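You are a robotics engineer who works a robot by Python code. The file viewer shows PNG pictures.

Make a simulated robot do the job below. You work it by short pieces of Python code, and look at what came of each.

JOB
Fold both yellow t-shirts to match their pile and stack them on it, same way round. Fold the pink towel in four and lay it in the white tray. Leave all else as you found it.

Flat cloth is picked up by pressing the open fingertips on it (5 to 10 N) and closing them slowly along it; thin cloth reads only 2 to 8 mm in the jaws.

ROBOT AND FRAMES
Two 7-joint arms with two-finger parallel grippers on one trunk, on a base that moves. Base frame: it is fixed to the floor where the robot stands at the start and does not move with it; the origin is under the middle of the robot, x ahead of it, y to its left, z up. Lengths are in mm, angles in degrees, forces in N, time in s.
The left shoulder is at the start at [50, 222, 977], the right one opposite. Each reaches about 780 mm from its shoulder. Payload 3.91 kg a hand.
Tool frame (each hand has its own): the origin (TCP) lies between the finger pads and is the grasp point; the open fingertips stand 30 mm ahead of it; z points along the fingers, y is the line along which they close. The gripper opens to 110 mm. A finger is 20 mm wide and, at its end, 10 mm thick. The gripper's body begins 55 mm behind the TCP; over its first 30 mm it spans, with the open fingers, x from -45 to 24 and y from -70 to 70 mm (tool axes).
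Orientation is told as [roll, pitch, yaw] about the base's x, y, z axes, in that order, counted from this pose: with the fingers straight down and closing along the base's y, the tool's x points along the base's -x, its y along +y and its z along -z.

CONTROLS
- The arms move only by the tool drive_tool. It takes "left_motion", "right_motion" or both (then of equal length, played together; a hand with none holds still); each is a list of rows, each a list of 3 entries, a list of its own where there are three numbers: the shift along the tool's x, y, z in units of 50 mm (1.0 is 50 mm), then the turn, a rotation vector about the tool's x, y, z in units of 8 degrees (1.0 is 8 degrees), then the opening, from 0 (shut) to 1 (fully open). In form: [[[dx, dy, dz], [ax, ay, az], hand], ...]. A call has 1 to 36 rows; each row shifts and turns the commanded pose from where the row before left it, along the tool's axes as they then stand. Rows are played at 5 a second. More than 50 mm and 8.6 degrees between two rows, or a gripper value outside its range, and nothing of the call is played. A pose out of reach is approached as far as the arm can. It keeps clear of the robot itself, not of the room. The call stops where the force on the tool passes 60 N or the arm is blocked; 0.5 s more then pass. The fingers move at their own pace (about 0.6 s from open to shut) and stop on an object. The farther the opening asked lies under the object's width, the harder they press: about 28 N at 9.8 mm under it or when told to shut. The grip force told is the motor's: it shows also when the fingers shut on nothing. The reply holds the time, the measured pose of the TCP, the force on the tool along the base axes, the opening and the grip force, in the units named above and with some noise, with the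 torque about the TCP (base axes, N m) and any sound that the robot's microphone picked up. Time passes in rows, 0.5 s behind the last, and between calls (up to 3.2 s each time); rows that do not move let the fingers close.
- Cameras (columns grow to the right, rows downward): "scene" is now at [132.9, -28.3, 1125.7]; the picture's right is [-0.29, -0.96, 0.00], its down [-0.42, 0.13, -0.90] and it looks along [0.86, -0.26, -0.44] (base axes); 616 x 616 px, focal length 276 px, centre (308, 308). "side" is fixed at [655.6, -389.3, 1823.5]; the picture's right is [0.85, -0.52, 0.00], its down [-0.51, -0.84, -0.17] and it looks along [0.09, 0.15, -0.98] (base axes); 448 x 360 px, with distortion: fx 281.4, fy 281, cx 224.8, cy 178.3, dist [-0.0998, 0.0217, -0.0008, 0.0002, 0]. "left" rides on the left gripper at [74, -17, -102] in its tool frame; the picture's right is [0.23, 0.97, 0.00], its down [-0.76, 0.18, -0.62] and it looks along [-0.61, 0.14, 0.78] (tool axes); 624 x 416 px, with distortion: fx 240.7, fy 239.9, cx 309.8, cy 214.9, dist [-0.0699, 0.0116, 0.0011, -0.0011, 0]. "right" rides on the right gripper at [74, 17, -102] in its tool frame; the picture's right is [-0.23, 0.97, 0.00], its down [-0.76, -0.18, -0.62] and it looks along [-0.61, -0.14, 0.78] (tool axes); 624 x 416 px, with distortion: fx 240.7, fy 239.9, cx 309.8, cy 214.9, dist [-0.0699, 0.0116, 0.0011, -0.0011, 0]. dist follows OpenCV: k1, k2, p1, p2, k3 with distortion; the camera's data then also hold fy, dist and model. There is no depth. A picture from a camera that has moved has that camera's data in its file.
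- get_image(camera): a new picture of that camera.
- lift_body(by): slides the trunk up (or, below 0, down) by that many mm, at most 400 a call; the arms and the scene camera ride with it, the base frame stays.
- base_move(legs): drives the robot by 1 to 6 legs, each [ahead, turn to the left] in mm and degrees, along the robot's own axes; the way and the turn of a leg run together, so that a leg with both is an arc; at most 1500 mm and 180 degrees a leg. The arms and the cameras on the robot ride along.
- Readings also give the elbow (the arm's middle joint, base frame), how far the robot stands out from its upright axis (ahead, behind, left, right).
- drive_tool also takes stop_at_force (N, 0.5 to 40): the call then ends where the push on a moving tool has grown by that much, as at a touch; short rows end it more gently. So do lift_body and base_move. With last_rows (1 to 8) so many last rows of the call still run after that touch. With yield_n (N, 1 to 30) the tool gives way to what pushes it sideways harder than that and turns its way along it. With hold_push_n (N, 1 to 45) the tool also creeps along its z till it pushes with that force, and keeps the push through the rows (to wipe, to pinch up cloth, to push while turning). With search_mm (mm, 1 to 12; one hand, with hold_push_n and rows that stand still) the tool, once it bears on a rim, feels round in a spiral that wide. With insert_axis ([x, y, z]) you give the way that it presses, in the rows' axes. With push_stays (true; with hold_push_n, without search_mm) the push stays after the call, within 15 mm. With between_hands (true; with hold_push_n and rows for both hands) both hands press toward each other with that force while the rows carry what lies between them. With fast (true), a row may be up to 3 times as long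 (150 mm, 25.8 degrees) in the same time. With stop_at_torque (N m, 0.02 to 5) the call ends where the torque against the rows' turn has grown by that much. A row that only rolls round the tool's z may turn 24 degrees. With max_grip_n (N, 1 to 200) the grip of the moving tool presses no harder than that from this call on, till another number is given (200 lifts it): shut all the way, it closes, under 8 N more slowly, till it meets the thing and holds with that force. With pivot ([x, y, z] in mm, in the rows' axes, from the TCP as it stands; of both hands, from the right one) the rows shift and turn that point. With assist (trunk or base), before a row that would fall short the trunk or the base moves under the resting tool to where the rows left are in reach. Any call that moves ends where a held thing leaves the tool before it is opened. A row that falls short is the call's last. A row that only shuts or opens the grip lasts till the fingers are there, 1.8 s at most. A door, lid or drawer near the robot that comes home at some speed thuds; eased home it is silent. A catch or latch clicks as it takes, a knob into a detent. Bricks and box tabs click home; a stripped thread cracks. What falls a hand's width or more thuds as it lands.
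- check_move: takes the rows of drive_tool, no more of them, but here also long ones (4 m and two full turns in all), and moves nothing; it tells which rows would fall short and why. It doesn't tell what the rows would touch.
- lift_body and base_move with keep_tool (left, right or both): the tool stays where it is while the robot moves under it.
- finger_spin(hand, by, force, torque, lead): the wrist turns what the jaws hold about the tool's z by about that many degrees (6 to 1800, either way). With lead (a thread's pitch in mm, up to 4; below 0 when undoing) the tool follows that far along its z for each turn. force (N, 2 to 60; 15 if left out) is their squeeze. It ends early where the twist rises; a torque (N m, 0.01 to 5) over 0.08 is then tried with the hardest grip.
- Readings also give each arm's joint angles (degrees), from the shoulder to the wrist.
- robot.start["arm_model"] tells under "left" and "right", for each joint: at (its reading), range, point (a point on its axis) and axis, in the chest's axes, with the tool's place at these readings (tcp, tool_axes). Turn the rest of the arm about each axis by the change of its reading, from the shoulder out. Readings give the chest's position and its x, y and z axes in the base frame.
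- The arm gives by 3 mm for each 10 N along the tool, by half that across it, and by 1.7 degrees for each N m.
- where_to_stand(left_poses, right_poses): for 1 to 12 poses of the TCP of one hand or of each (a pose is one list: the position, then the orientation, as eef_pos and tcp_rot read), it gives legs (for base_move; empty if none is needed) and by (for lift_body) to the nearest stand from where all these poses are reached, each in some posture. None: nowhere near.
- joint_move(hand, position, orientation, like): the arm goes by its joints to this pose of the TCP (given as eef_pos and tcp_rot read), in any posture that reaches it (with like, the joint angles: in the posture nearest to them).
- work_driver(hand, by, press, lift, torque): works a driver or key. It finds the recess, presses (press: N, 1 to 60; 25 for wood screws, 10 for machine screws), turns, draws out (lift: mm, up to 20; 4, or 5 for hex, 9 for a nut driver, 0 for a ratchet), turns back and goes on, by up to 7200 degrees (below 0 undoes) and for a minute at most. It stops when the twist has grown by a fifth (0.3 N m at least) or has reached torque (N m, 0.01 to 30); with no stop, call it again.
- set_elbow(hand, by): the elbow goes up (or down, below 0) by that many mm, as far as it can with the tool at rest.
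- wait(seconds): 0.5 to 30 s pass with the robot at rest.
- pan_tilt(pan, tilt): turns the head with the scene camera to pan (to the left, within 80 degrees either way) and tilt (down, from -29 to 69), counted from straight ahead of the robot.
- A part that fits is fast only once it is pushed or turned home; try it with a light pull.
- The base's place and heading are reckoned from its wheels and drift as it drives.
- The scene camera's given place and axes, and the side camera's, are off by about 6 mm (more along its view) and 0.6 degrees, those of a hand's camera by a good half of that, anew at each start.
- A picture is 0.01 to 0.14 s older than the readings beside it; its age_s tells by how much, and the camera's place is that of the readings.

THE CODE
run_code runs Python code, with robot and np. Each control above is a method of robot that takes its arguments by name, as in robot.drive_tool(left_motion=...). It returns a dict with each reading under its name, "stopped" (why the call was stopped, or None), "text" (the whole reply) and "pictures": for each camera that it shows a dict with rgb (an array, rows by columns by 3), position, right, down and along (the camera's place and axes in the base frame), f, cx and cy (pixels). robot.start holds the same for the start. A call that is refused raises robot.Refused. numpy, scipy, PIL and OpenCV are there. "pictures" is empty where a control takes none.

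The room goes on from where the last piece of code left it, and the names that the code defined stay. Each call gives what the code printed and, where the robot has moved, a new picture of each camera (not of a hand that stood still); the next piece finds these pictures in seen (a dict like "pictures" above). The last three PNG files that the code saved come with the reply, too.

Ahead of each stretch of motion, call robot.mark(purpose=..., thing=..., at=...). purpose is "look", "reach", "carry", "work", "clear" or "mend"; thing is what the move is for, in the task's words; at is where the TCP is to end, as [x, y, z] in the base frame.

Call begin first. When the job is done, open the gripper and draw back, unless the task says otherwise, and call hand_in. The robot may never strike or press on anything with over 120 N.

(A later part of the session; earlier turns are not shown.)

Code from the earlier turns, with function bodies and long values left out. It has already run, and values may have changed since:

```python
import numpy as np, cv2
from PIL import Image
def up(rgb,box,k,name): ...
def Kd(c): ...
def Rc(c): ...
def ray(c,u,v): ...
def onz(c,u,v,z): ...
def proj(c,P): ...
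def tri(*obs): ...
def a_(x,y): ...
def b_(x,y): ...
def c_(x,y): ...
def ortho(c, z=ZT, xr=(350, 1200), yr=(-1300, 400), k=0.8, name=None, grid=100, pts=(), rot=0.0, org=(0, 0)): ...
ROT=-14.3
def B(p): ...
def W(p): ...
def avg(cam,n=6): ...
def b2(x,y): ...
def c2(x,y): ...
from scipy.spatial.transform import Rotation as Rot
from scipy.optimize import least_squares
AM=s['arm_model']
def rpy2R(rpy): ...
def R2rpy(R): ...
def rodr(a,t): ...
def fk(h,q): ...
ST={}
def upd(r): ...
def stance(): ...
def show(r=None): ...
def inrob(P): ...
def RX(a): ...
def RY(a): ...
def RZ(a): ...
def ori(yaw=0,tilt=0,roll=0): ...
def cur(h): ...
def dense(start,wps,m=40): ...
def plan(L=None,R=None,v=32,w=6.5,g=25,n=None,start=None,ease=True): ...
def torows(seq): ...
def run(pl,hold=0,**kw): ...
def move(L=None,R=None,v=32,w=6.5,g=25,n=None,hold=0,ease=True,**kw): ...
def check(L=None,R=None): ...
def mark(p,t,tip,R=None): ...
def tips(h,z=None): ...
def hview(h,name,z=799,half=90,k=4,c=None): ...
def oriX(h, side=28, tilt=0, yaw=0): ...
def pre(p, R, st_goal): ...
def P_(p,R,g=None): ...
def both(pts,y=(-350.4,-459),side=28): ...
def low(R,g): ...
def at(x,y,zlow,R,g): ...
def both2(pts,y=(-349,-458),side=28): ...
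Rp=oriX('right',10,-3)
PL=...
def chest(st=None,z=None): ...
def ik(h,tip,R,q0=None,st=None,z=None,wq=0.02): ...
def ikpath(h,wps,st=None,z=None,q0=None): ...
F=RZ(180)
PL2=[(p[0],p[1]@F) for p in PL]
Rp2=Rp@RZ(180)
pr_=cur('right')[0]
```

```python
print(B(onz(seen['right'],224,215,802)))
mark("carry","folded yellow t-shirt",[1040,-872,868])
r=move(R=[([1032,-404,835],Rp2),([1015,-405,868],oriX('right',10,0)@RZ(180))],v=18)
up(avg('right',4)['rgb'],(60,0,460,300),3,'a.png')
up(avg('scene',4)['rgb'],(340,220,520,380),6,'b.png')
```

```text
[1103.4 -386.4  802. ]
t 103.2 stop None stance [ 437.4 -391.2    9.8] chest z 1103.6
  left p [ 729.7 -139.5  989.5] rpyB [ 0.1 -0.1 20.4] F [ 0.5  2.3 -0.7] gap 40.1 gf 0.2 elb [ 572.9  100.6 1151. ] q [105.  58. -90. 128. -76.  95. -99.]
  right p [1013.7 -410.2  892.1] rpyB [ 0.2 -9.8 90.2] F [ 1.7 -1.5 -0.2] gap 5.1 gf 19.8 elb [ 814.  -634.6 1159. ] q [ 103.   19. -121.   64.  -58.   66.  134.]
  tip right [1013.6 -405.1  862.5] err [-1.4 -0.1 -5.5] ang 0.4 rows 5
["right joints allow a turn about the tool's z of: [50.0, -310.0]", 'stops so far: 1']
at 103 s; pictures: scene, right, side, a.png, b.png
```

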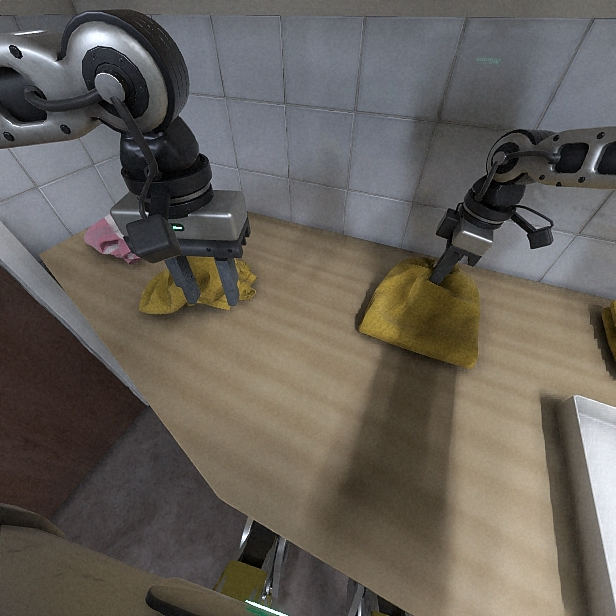

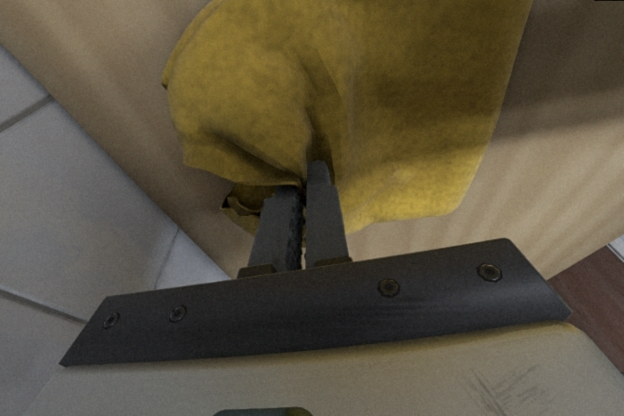

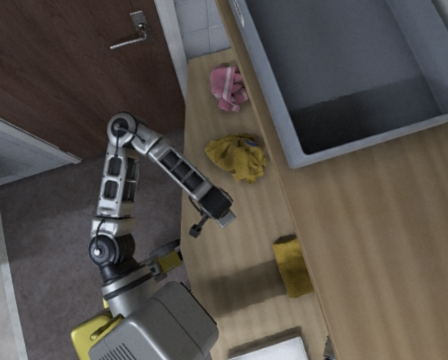

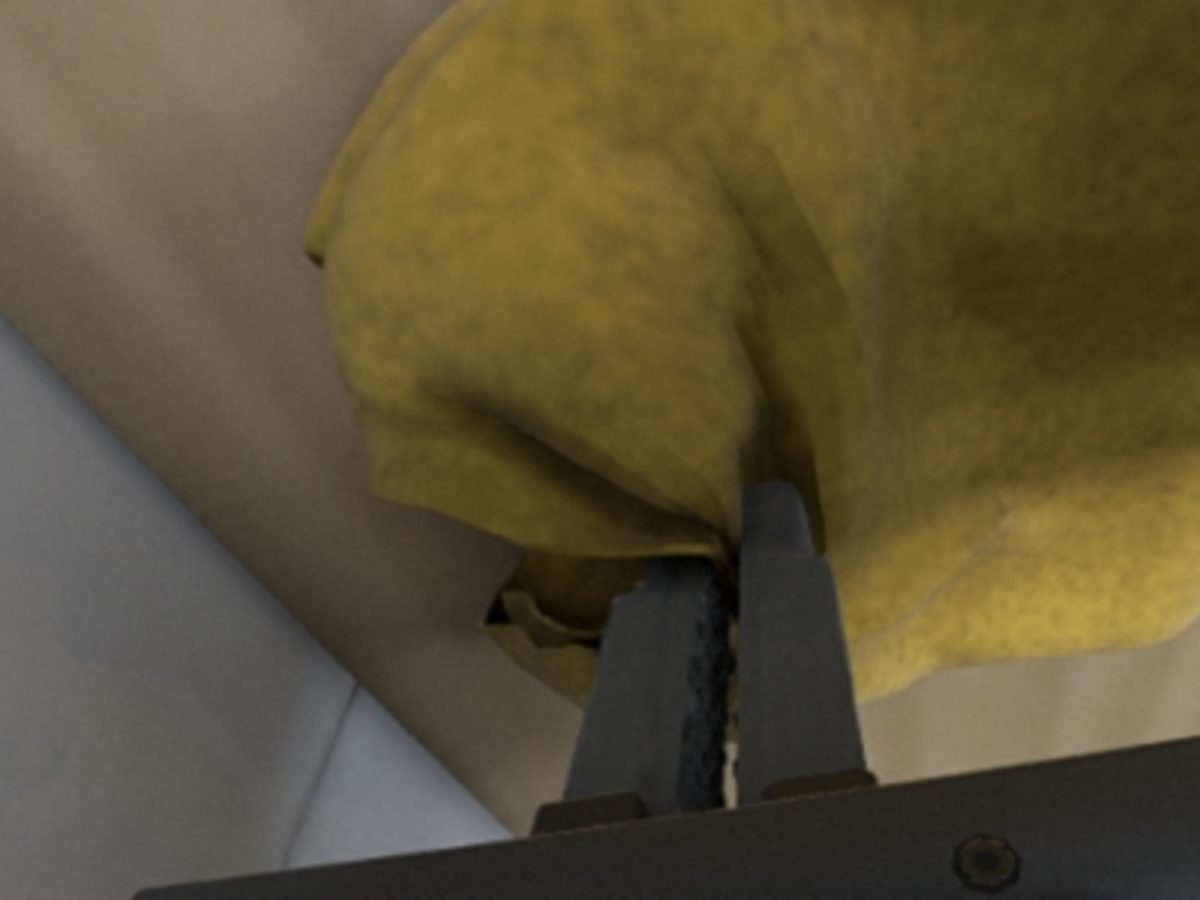

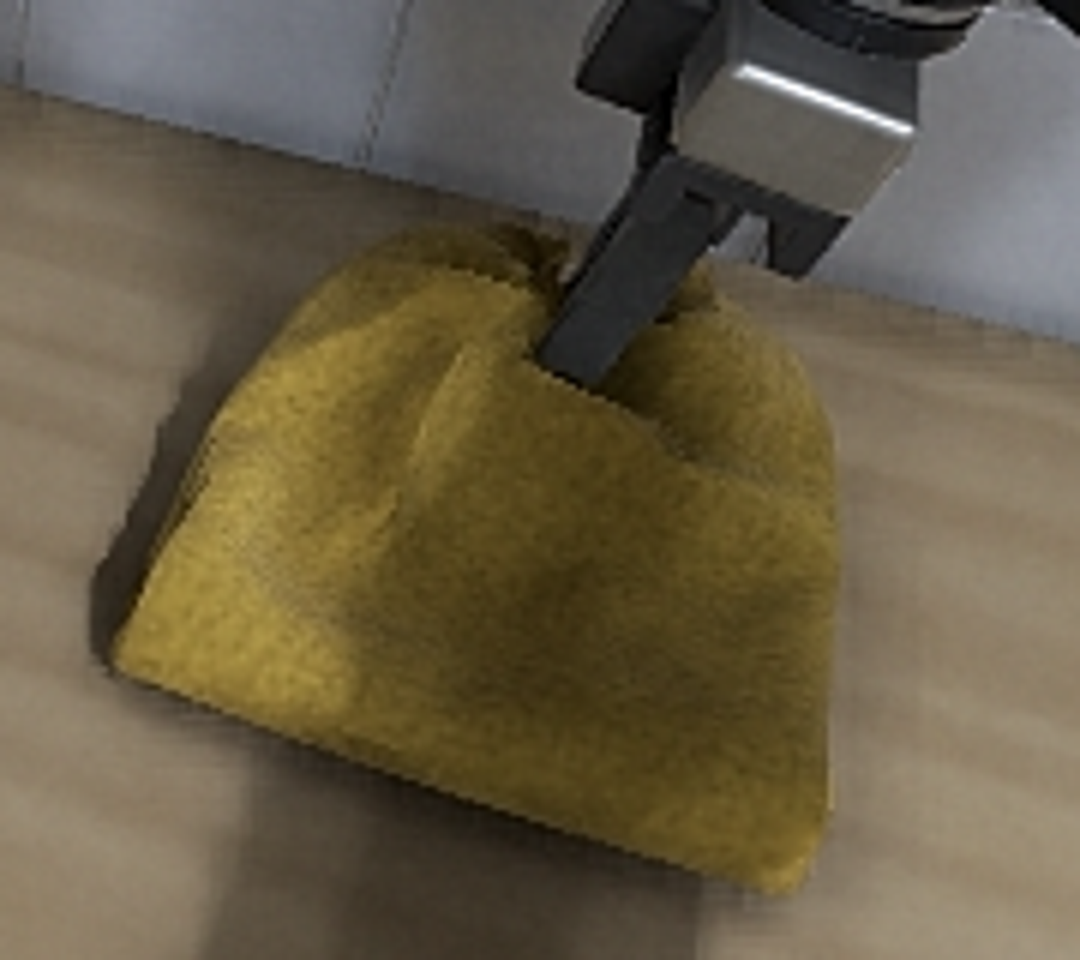

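```python
c=avg('right',4)
for z in (803,830,860): print(z,B(onz(c,162,84,z)),B(onz(c,235,184,z)),B(onz(c,221,207,z)),B(onz(c,184,165,z)))
ortho(c,z=803,name='a.png',xr=(850,1200),yr=(-560,-200),k=2.5,rot=ROT,grid=50);
up(avg('left',6)['rgb'],(0,40,200,280),5,'b.png')
```

```text
803 [1099.6 -466.2  803. ] [1090.4 -369.9  803. ] [1118.2 -344.8  803. ] [1124. -402.  803.]
830 [1083.8 -471.5  830. ] [1076. -390.  830.] [1099.5 -368.8  830. ] [1104.4 -417.2  830. ]
860 [1066.3 -477.5  860. ] [1060.1 -412.4  860. ] [1078.8 -395.4  860. ] [1082.7 -434.1  860. ]
at 103 s; pictures: a.png, b.png
```

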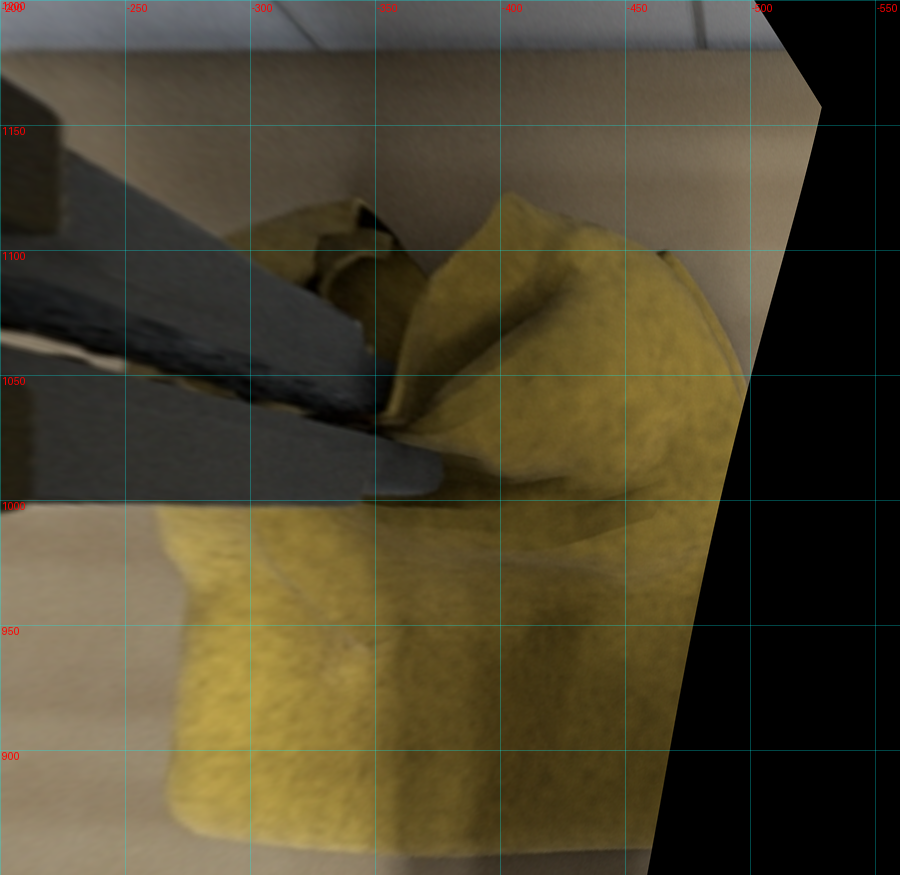

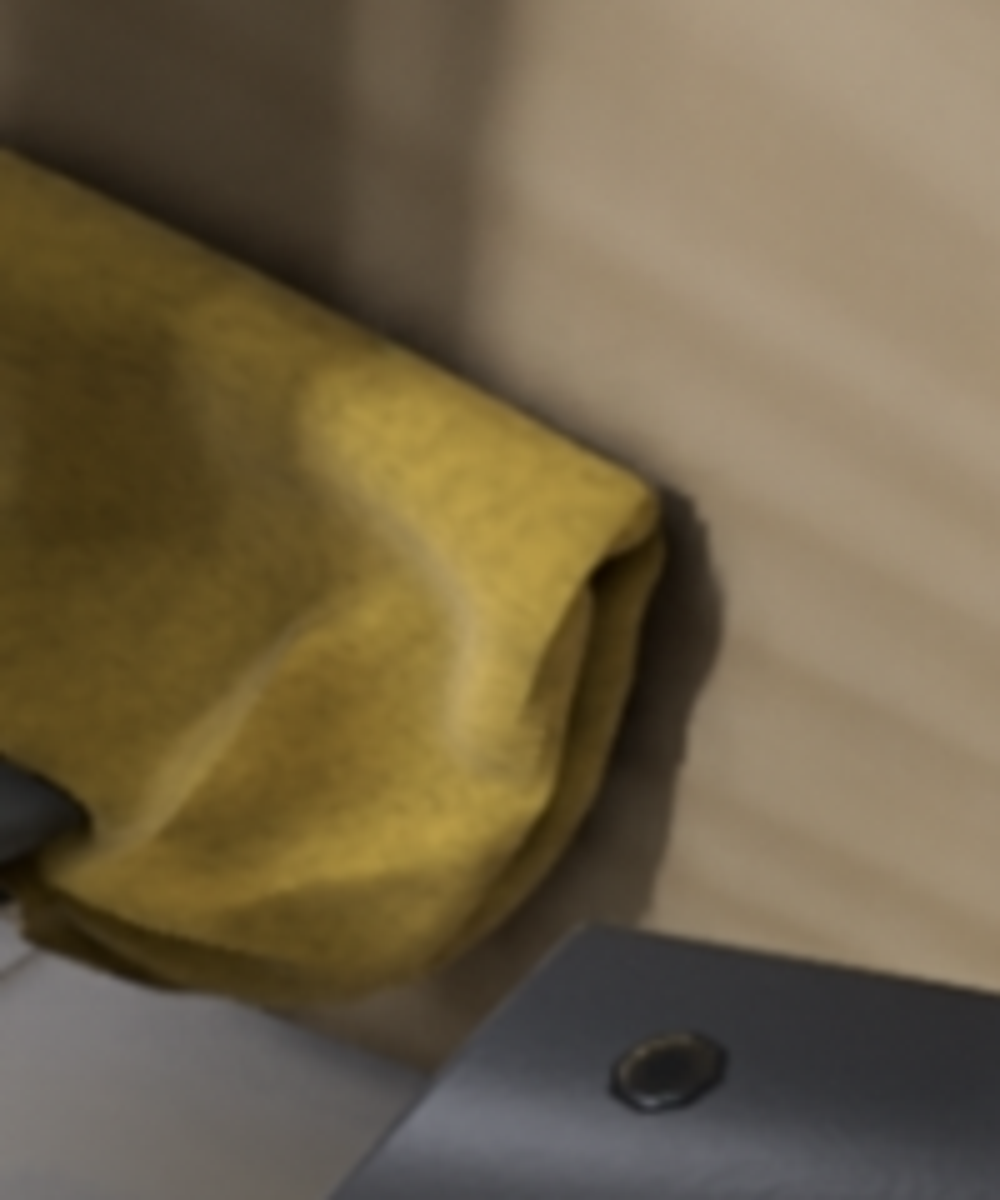

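```python
r=move(R=[([985,-405,905],oriX('right',10,0)@RZ(180)),([940,-406,945],oriX('right',8,0)@RZ(180))],v=22)
up(avg('right',4)['rgb'],(60,0,460,300),3,'a.png')
up(avg('scene',4)['rgb'],(340,200,540,400),5,'b.png')
up(avg('left',6)['rgb'],(0,40,200,280),5,'c.png')
```

```text
t 105.1 stop None stance [ 437.4 -391.2    9.8] chest z 1103.7
  left p [ 729.6 -139.5  989.4] rpyB [ 0.1 -0.1 20.4] F [ 0.4  2.5 -0.8] gap 40.1 gf 0.0 elb [ 572.9  100.6 1151. ] q [105.  58. -90. 128. -76.  95. -99.]
  right p [ 939.4 -410.7  974.3] rpyB [ 0.  -8.4 90.2] F [ 3.   0.5 -2. ] gap 5.1 gf 20.0 elb [ 785.1 -675.  1225. ] q [ 118.   26. -121.   87.  -58.   68.  149.]
  tip right [ 939.4 -406.3  944.6] err [-0.6 -0.3 -0.4] ang 0.4 rows 7
["right joints allow a turn about the tool's z of: [40.0, -320.0]", 'stops so far: 1']
at 106 s; pictures: scene, right, side, a.png, b.png, c.png
```

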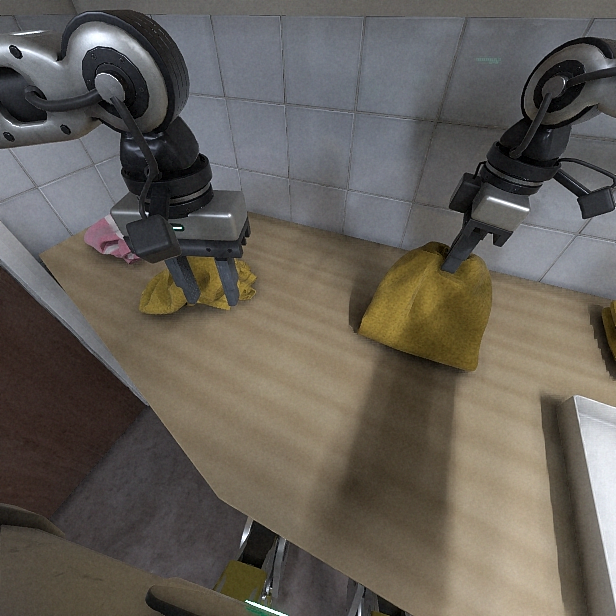

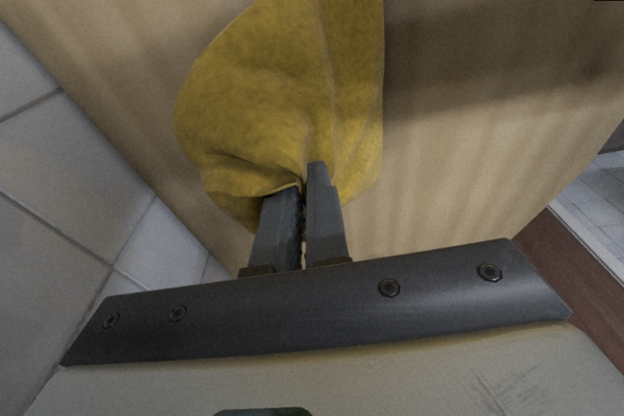

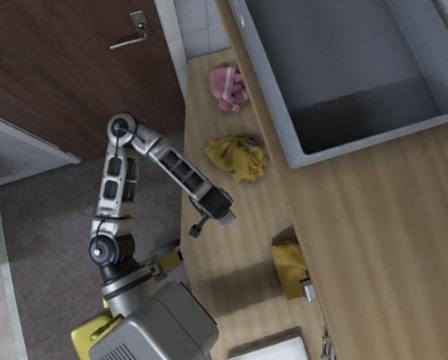

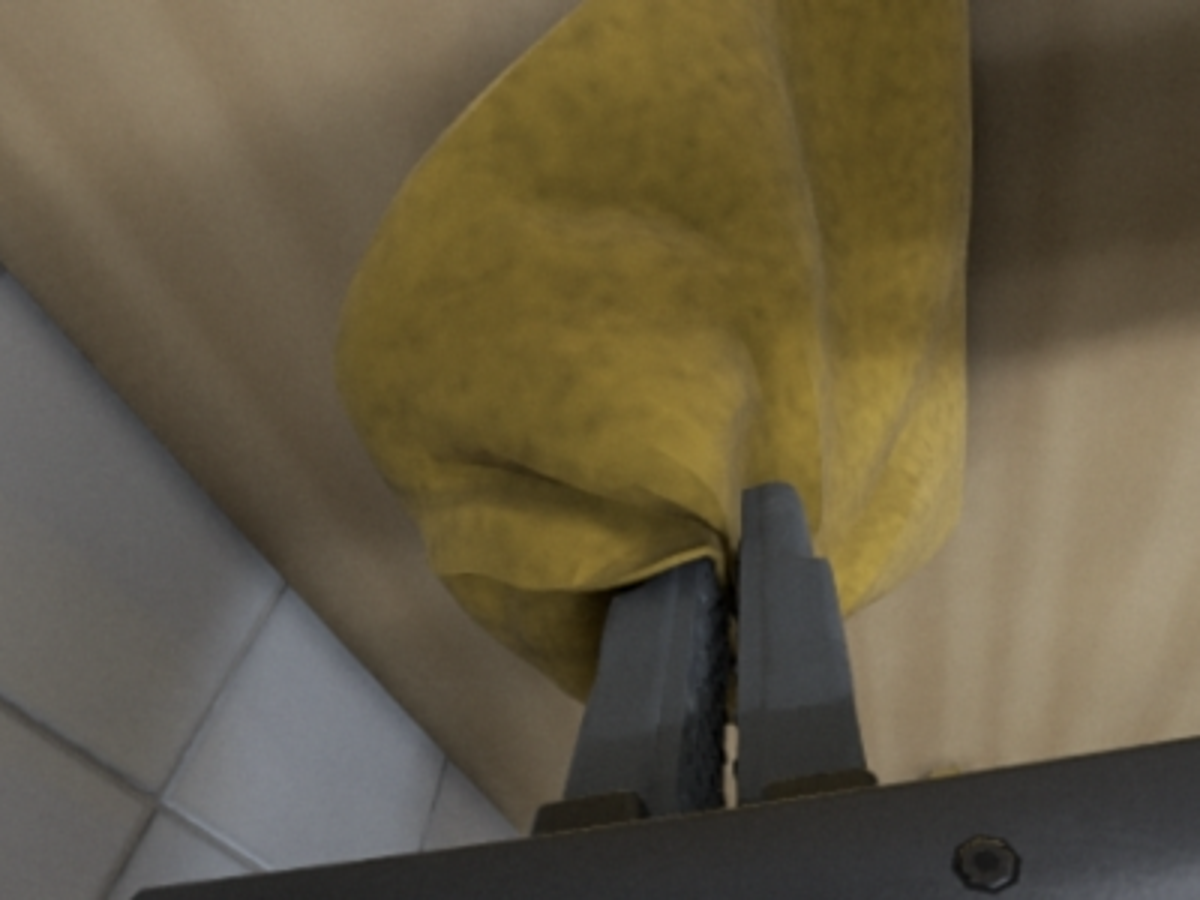

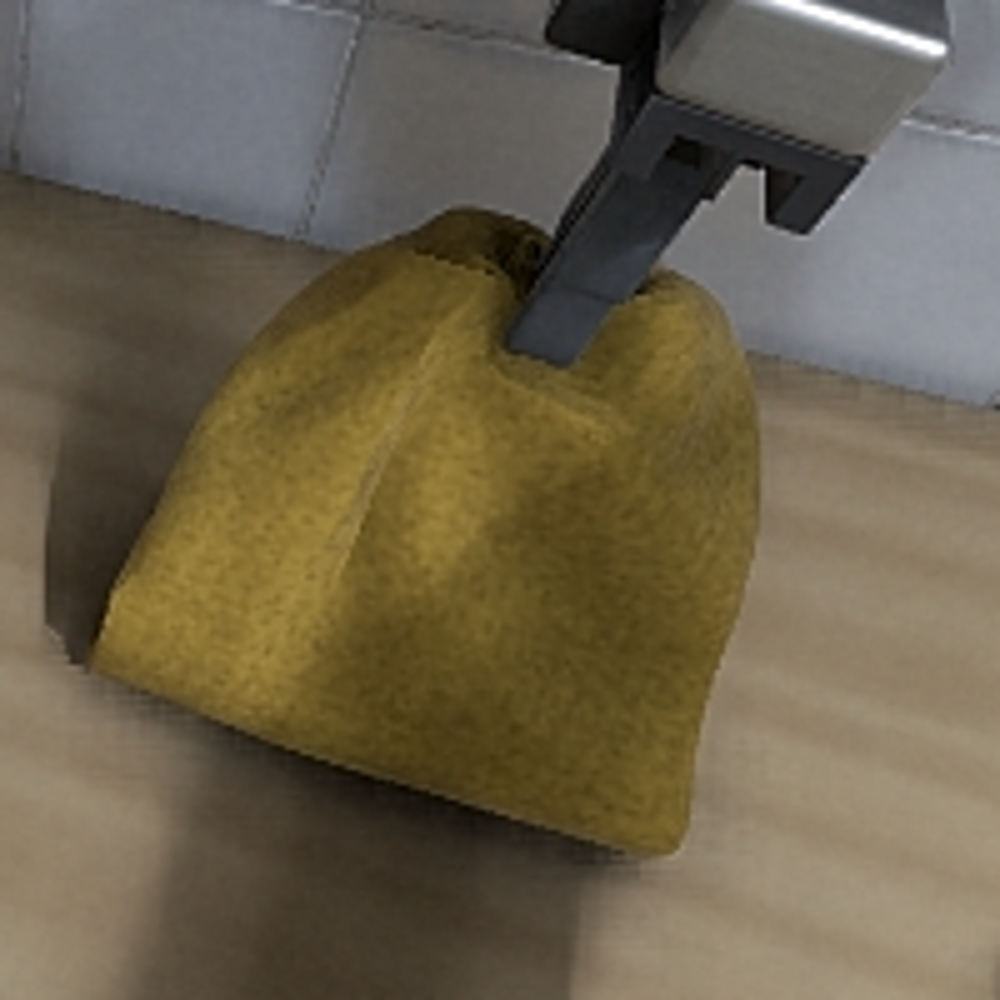

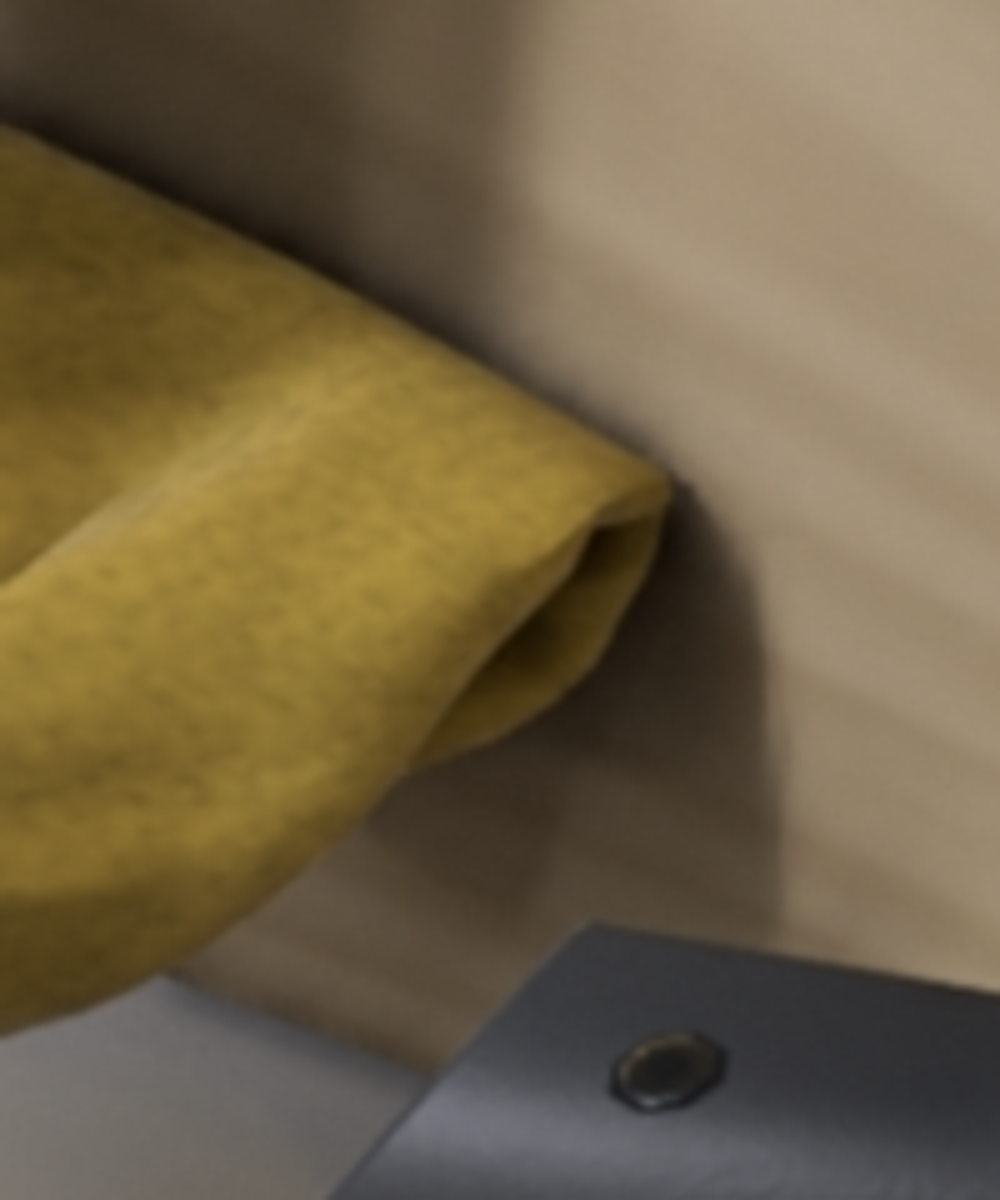

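```python
r=robot.pan_tilt(pan=-28,tilt=42); upd(r)
c=avg('scene',6); cpile=c
ortho(c,z=837,name='a.png',xr=(850,1200),yr=(-1050,-650),k=2.5,rot=ROT,grid=50);
for z in (880,900,920): print(z)
```

```text
880
900
920
at 108 s; pictures: scene, side, a.png
```

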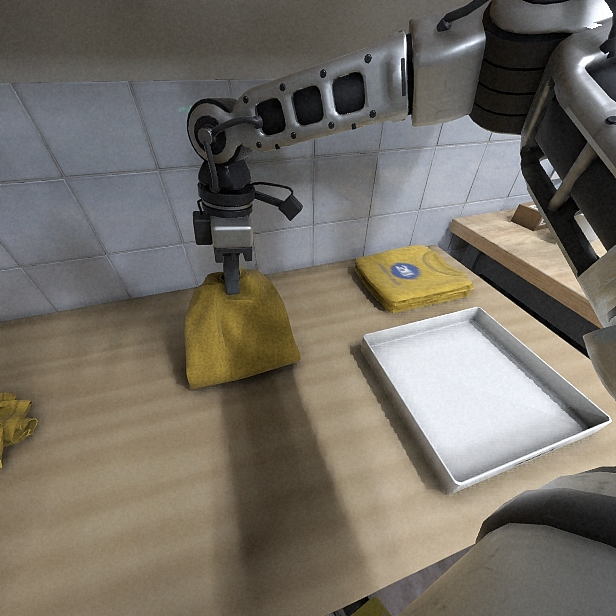

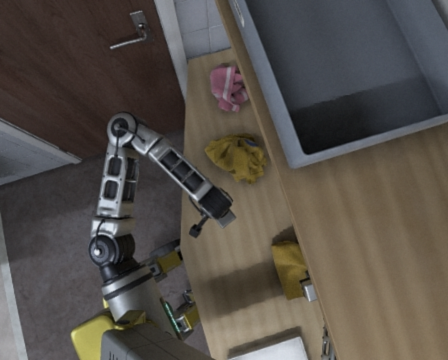

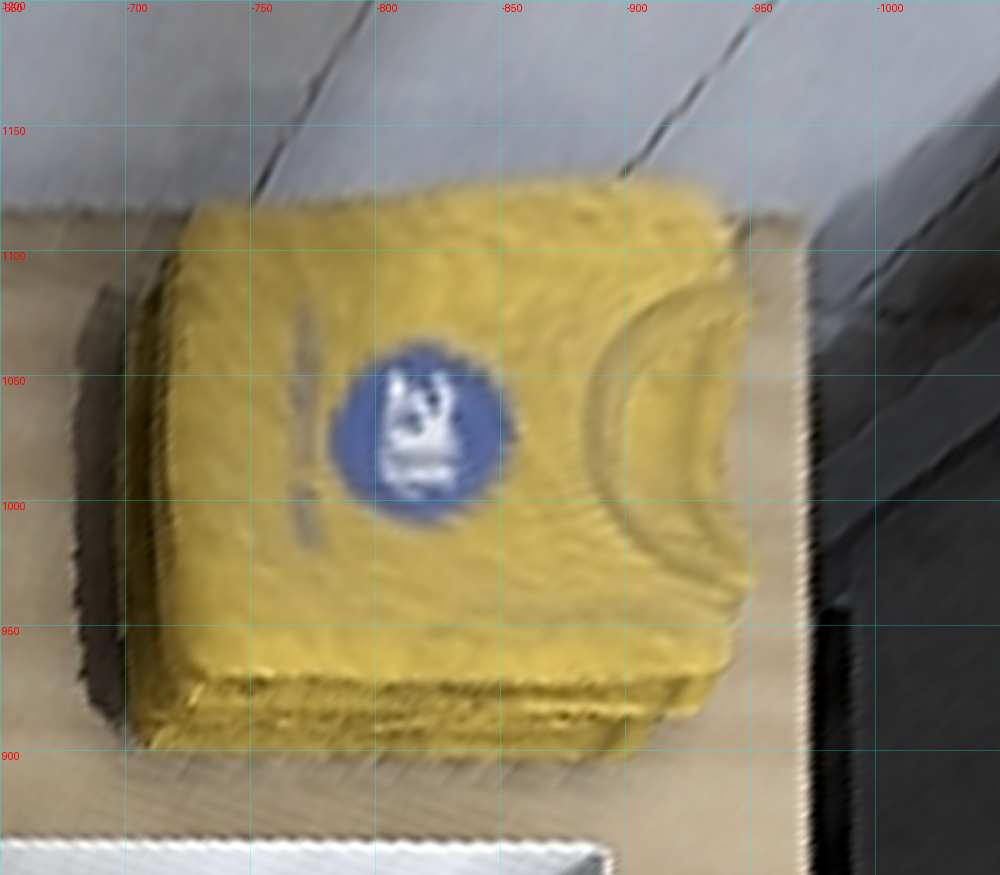

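```python
F=RZ(180)
mark("carry","folded yellow t-shirt",[1027,-730,1030])
r=move(R=[([905,-415,995],ori(-86,0)@F),([915,-480,1030],ori(-55,0)@F),([975,-610,1036],ori(-18,2)@F),([1027,-715,1032],ori(0,4)@F)],v=26,w=6)
r=robot.wait(seconds=1.0); show(r)
c=avg('scene',4)
up(c['rgb'],(300,120,520,340),5,'a.png')
up(avg('right',4)['rgb'],(60,0,560,300),2,'b.png')
```

```text
t 112.0 stop None stance [ 437.4 -391.2    9.8] chest z 1104.2
  left p [ 729.6 -139.5  989.4] rpyB [ 0.1 -0.1 20.4] F [ 0.3  2.8 -0.7] gap 40.1 gf 0.1 elb [ 572.9  100.6 1151. ] q [105.  58. -91. 128. -76.  95. -99.]
  right p [1024.7 -716.4 1061.4] rpyB [ -0.1   3.7 179.7] F [ 1.1  1.1 -2. ] gap 5.1 gf 19.3 elb [ 737.1 -786.3 1201. ] q [ 121.   50. -115.   61.  -74.   95.   18.]
  tip right [1026.6 -716.4 1031.5] err [-0.4 -1.4 -0.5] ang 0.4 rows 20
["right joints allow a turn about the tool's z of: [160.0, -190.0]", 'stops so far: 1']
t 113.1 stop None stance [ 437.4 -391.2    9.8] chest z 1104.2
  left p [ 729.6 -139.5  989.4] rpyB [ 0.1 -0.1 20.4] F [ 0.4  2.8 -0.8] gap 40.1 gf 0.0 elb [ 572.9  100.6 1151. ] q [105.  58. -91. 128. -76.  95. -99.]
  right p [1024.5 -715.7 1061.5] rpyB [  0.    3.7 179.7] F [ 1.   1.1 -2. ] gap 5.1 gf 19.6 elb [ 737.1 -786.3 1201. ] q [ 121.   50. -115.   62.  -74.   95.   18.]
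at 114 s; pictures: scene, right, side, a.png, b.png
```

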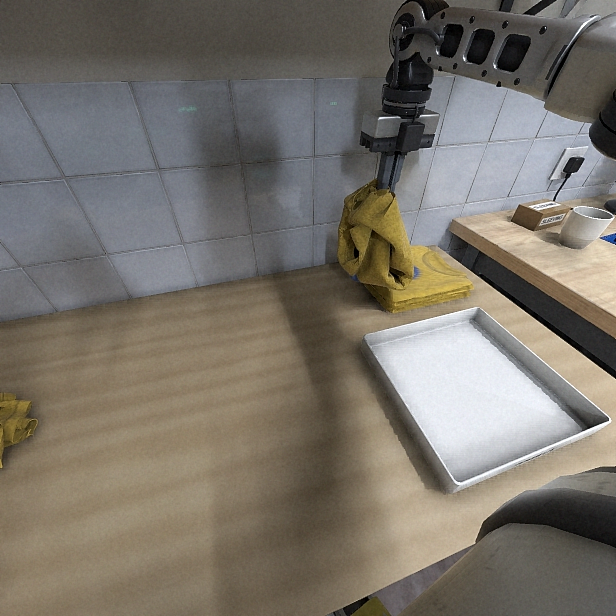

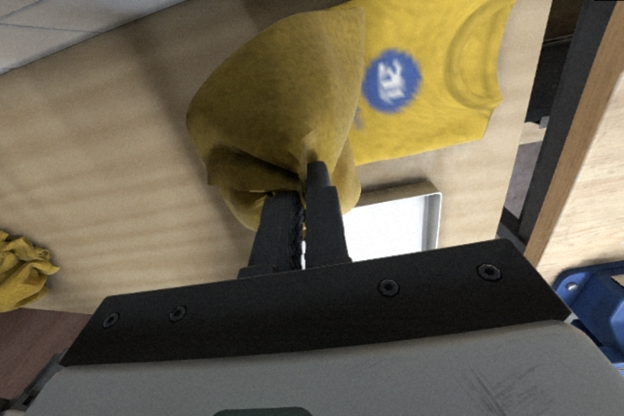

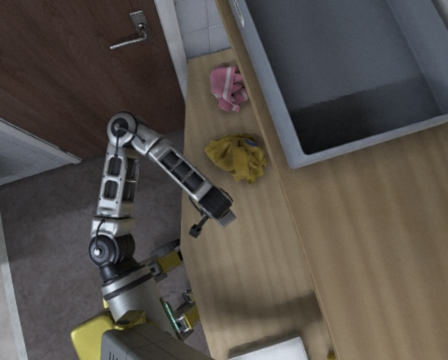

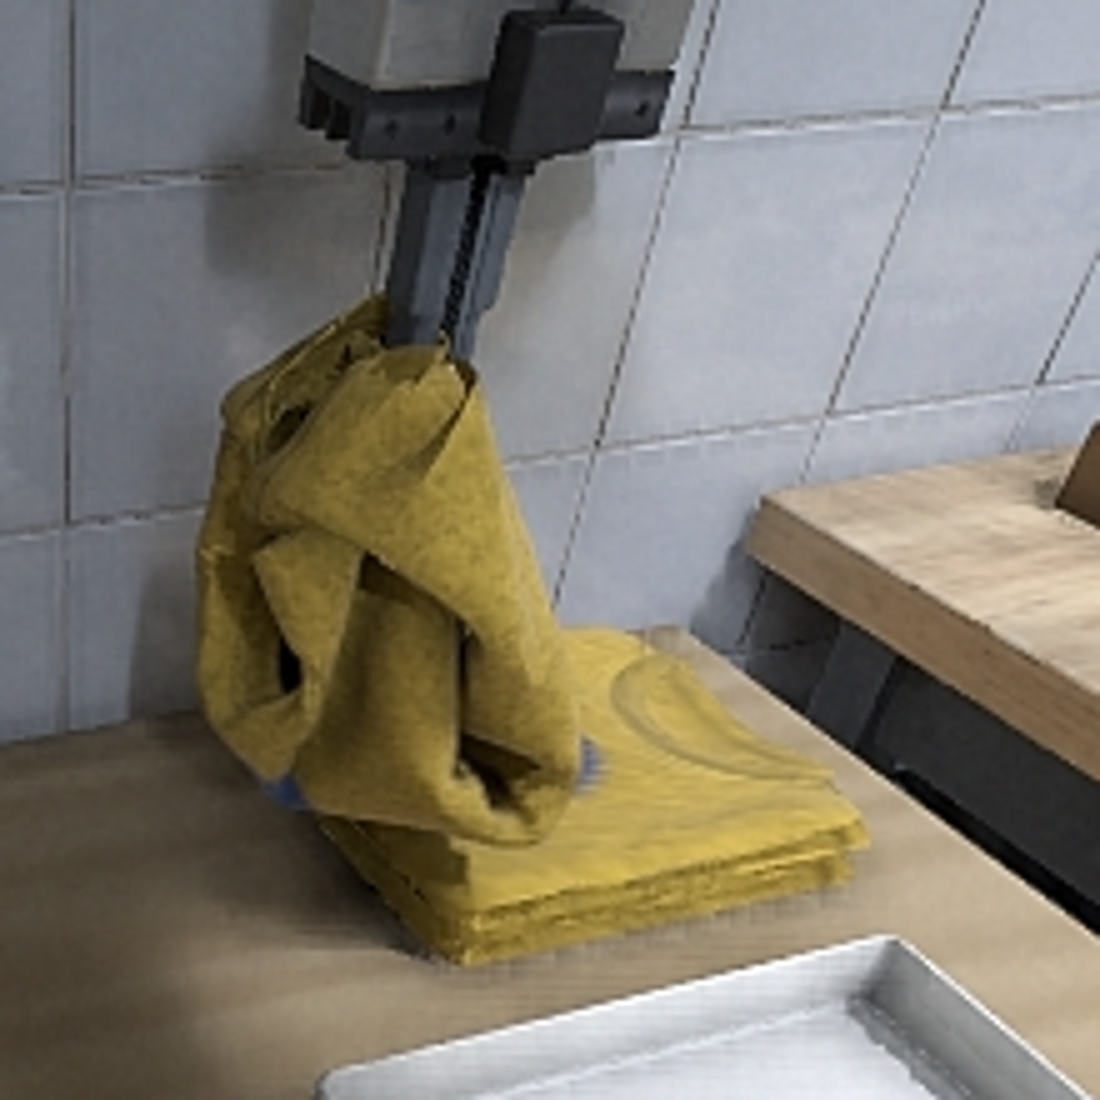

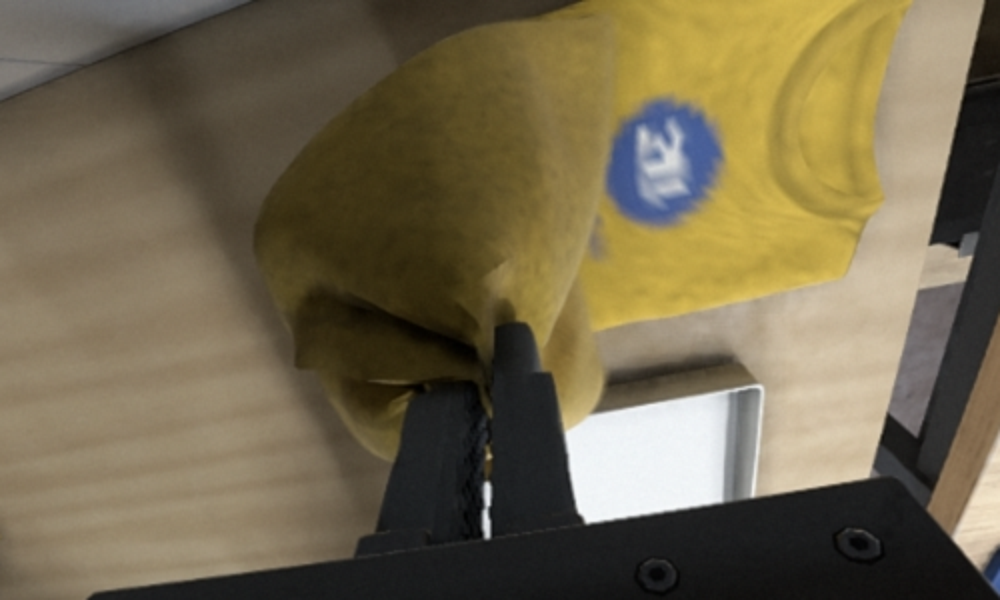

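```python
c=avg('scene',12)
def upe(rgb,box,k,name,gain=1.0,gam=1.0):
    x0,y0,x1,y1=box; a=rgb[y0:y1,x0:x1].astype(float)/255
    a=np.clip(a*gain,0,1)**gam
    Image.fromarray((a*255).astype(np.uint8)).resize(((x1-x0)*k,(y1-y0)*k),Image.LANCZOS).save(name)
upe(c['rgb'],(325,165,435,305),9,'a.png',1.5,.9)
cr=avg('right',8)
upe(cr['rgb'],(160,0,400,250),5,'b.png',1.6,.85)
cs=avg('side',6); upe(cs['rgb'],(270,280,380,360),8,'c.png',1.3)
for u,v in [(357,279),(407,288),(385,283),(340,255),(345,200),(393,190),(377,180),(351,222)]:
    r_=B(ray(c,u,v)); o=B(c['position']); print((u,v),[(o+r_*(x-o[0])/r_[0]).round() for x in (930,980,1030,1080)])
```

```text
(357, 279) [array([ 930., -632.,  920.]), array([ 980., -661.,  879.]), array([1030., -691.,  837.]), array([1080., -720.,  796.])]
(407, 288) [array([ 930., -754.,  869.]), array([ 980., -800.,  821.]), array([1030., -846.,  773.]), array([1080., -892.,  725.])]
(385, 283) [array([ 930., -696.,  896.]), array([ 980., -734.,  851.]), array([1030., -772.,  807.]), array([1080., -810.,  762.])]
(340, 255) [array([ 930., -592.,  979.]), array([ 980., -617.,  946.]), array([1030., -641.,  913.]), array([1080., -665.,  879.])]
(345, 200) [array([ 930., -593., 1072.]), array([ 980., -617., 1051.]), array([1030., -641., 1031.]), array([1080., -665., 1010.])]
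(393, 190) [array([ 930., -672., 1078.]), array([ 980., -706., 1058.]), array([1030., -741., 1038.]), array([1080., -776., 1018.])]
(377, 180) [array([ 930., -641., 1096.]), array([ 980., -672., 1078.]), array([1030., -702., 1060.]), array([1080., -733., 1043.])]
(351, 222) [array([ 930., -606., 1036.]), array([ 980., -632., 1010.]), array([1030., -658.,  985.]), array([1080., -684.,  959.])]
at 115 s; pictures: a.png, b.png, c.png
```

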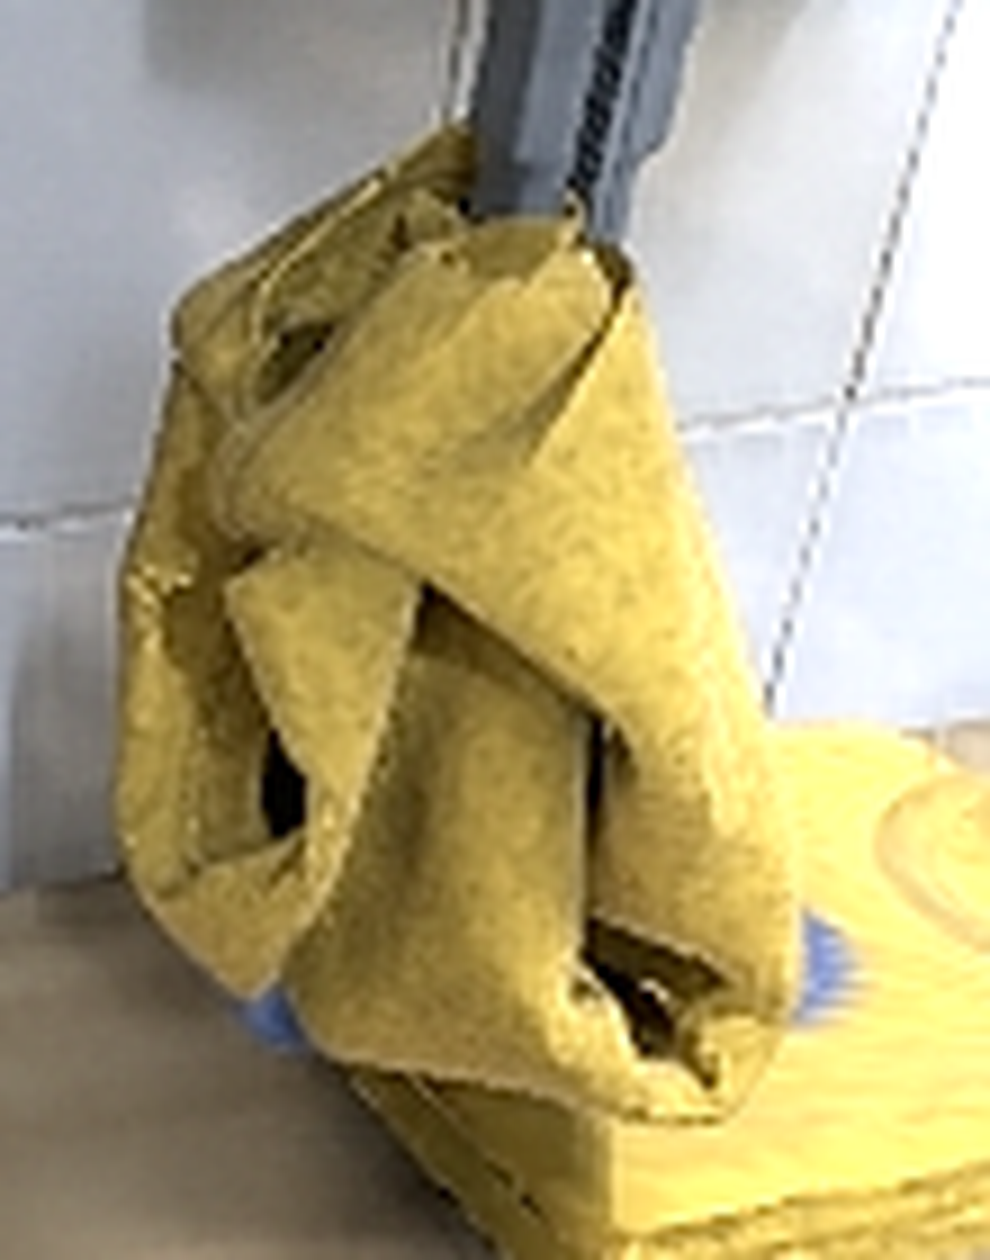

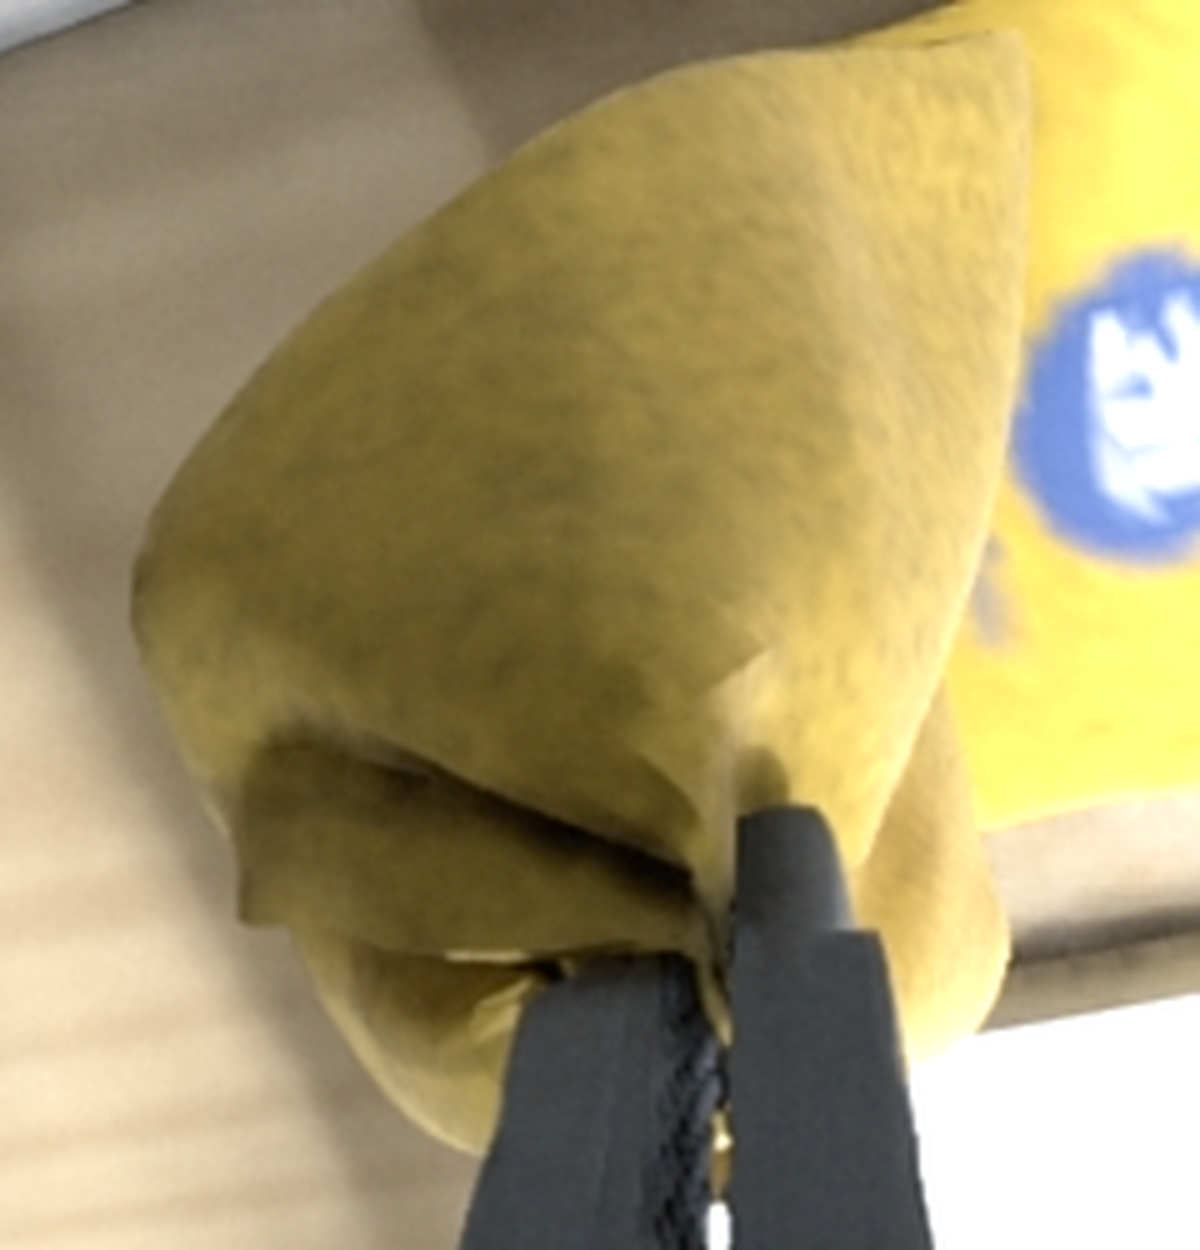

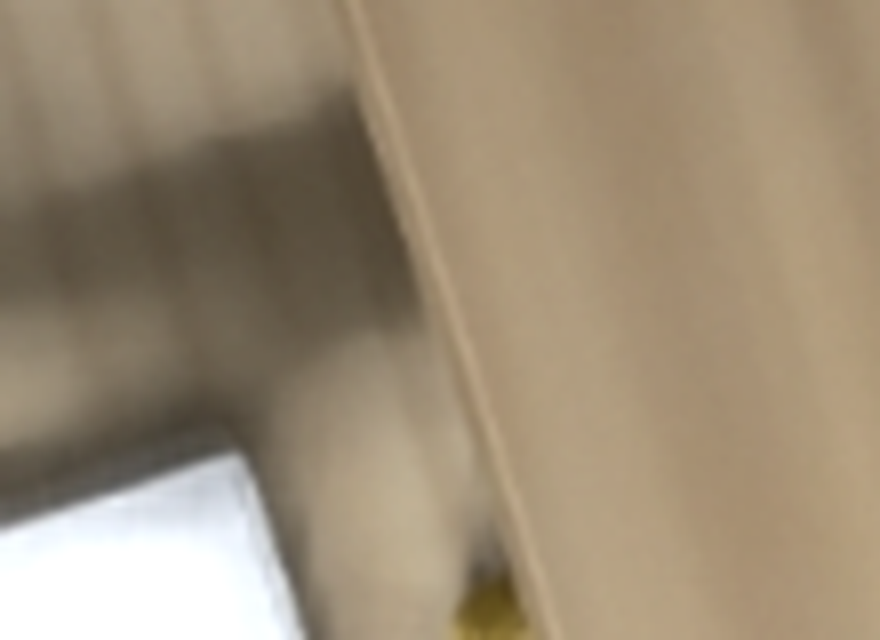

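```python
mark("mend","folded yellow t-shirt, sagging collar half",[850,-500,1050])
r=move(R=[([960,-620,1048],ori(18,2)@F),([850,-500,1050],ori(50,0)@F)],v=26,w=6)
c=avg('scene',12)
uv=proj(c,W([850,-500,960]))[0].astype(int); print(uv)
upe(c['rgb'],(uv[0]-75,uv[1]-90,uv[0]+75,uv[1]+80),7,'a.png',1.5,.9)
upe(avg('left',6)['rgb'],(0,0,200,280),4,'c.png',1.3)
```

```text
t 117.6 stop None stance [ 437.4 -391.2    9.8] chest z 1104.6
  left p [ 729.5 -139.5  989.4] rpyB [ 0.1 -0.1 20.4] F [ 0.8  2.8 -1. ] gap 40.1 gf 0.0 elb [ 572.9  100.6 1151. ] q [105.  58. -91. 128. -76.  95. -99.]
  right p [ 848.5 -500.  1080. ] rpyB [   0.2    0.2 -129.8] F [ 3.5 -2.3 -1.1] gap 4.9 gf 19.5 elb [ 735.5 -764.  1237. ] q [ 127.   45. -104.  107.  -62.   94.   20.]
  tip right [ 848.6 -500.  1050. ] err [-1.4 -0.   0. ] ang 0.3 rows 12
["right joints allow a turn about the tool's z of: [170.0, -200.0]", 'stops so far: 1']
[302 304]
at 119 s; pictures: scene, right, side, a.png, c.png
```

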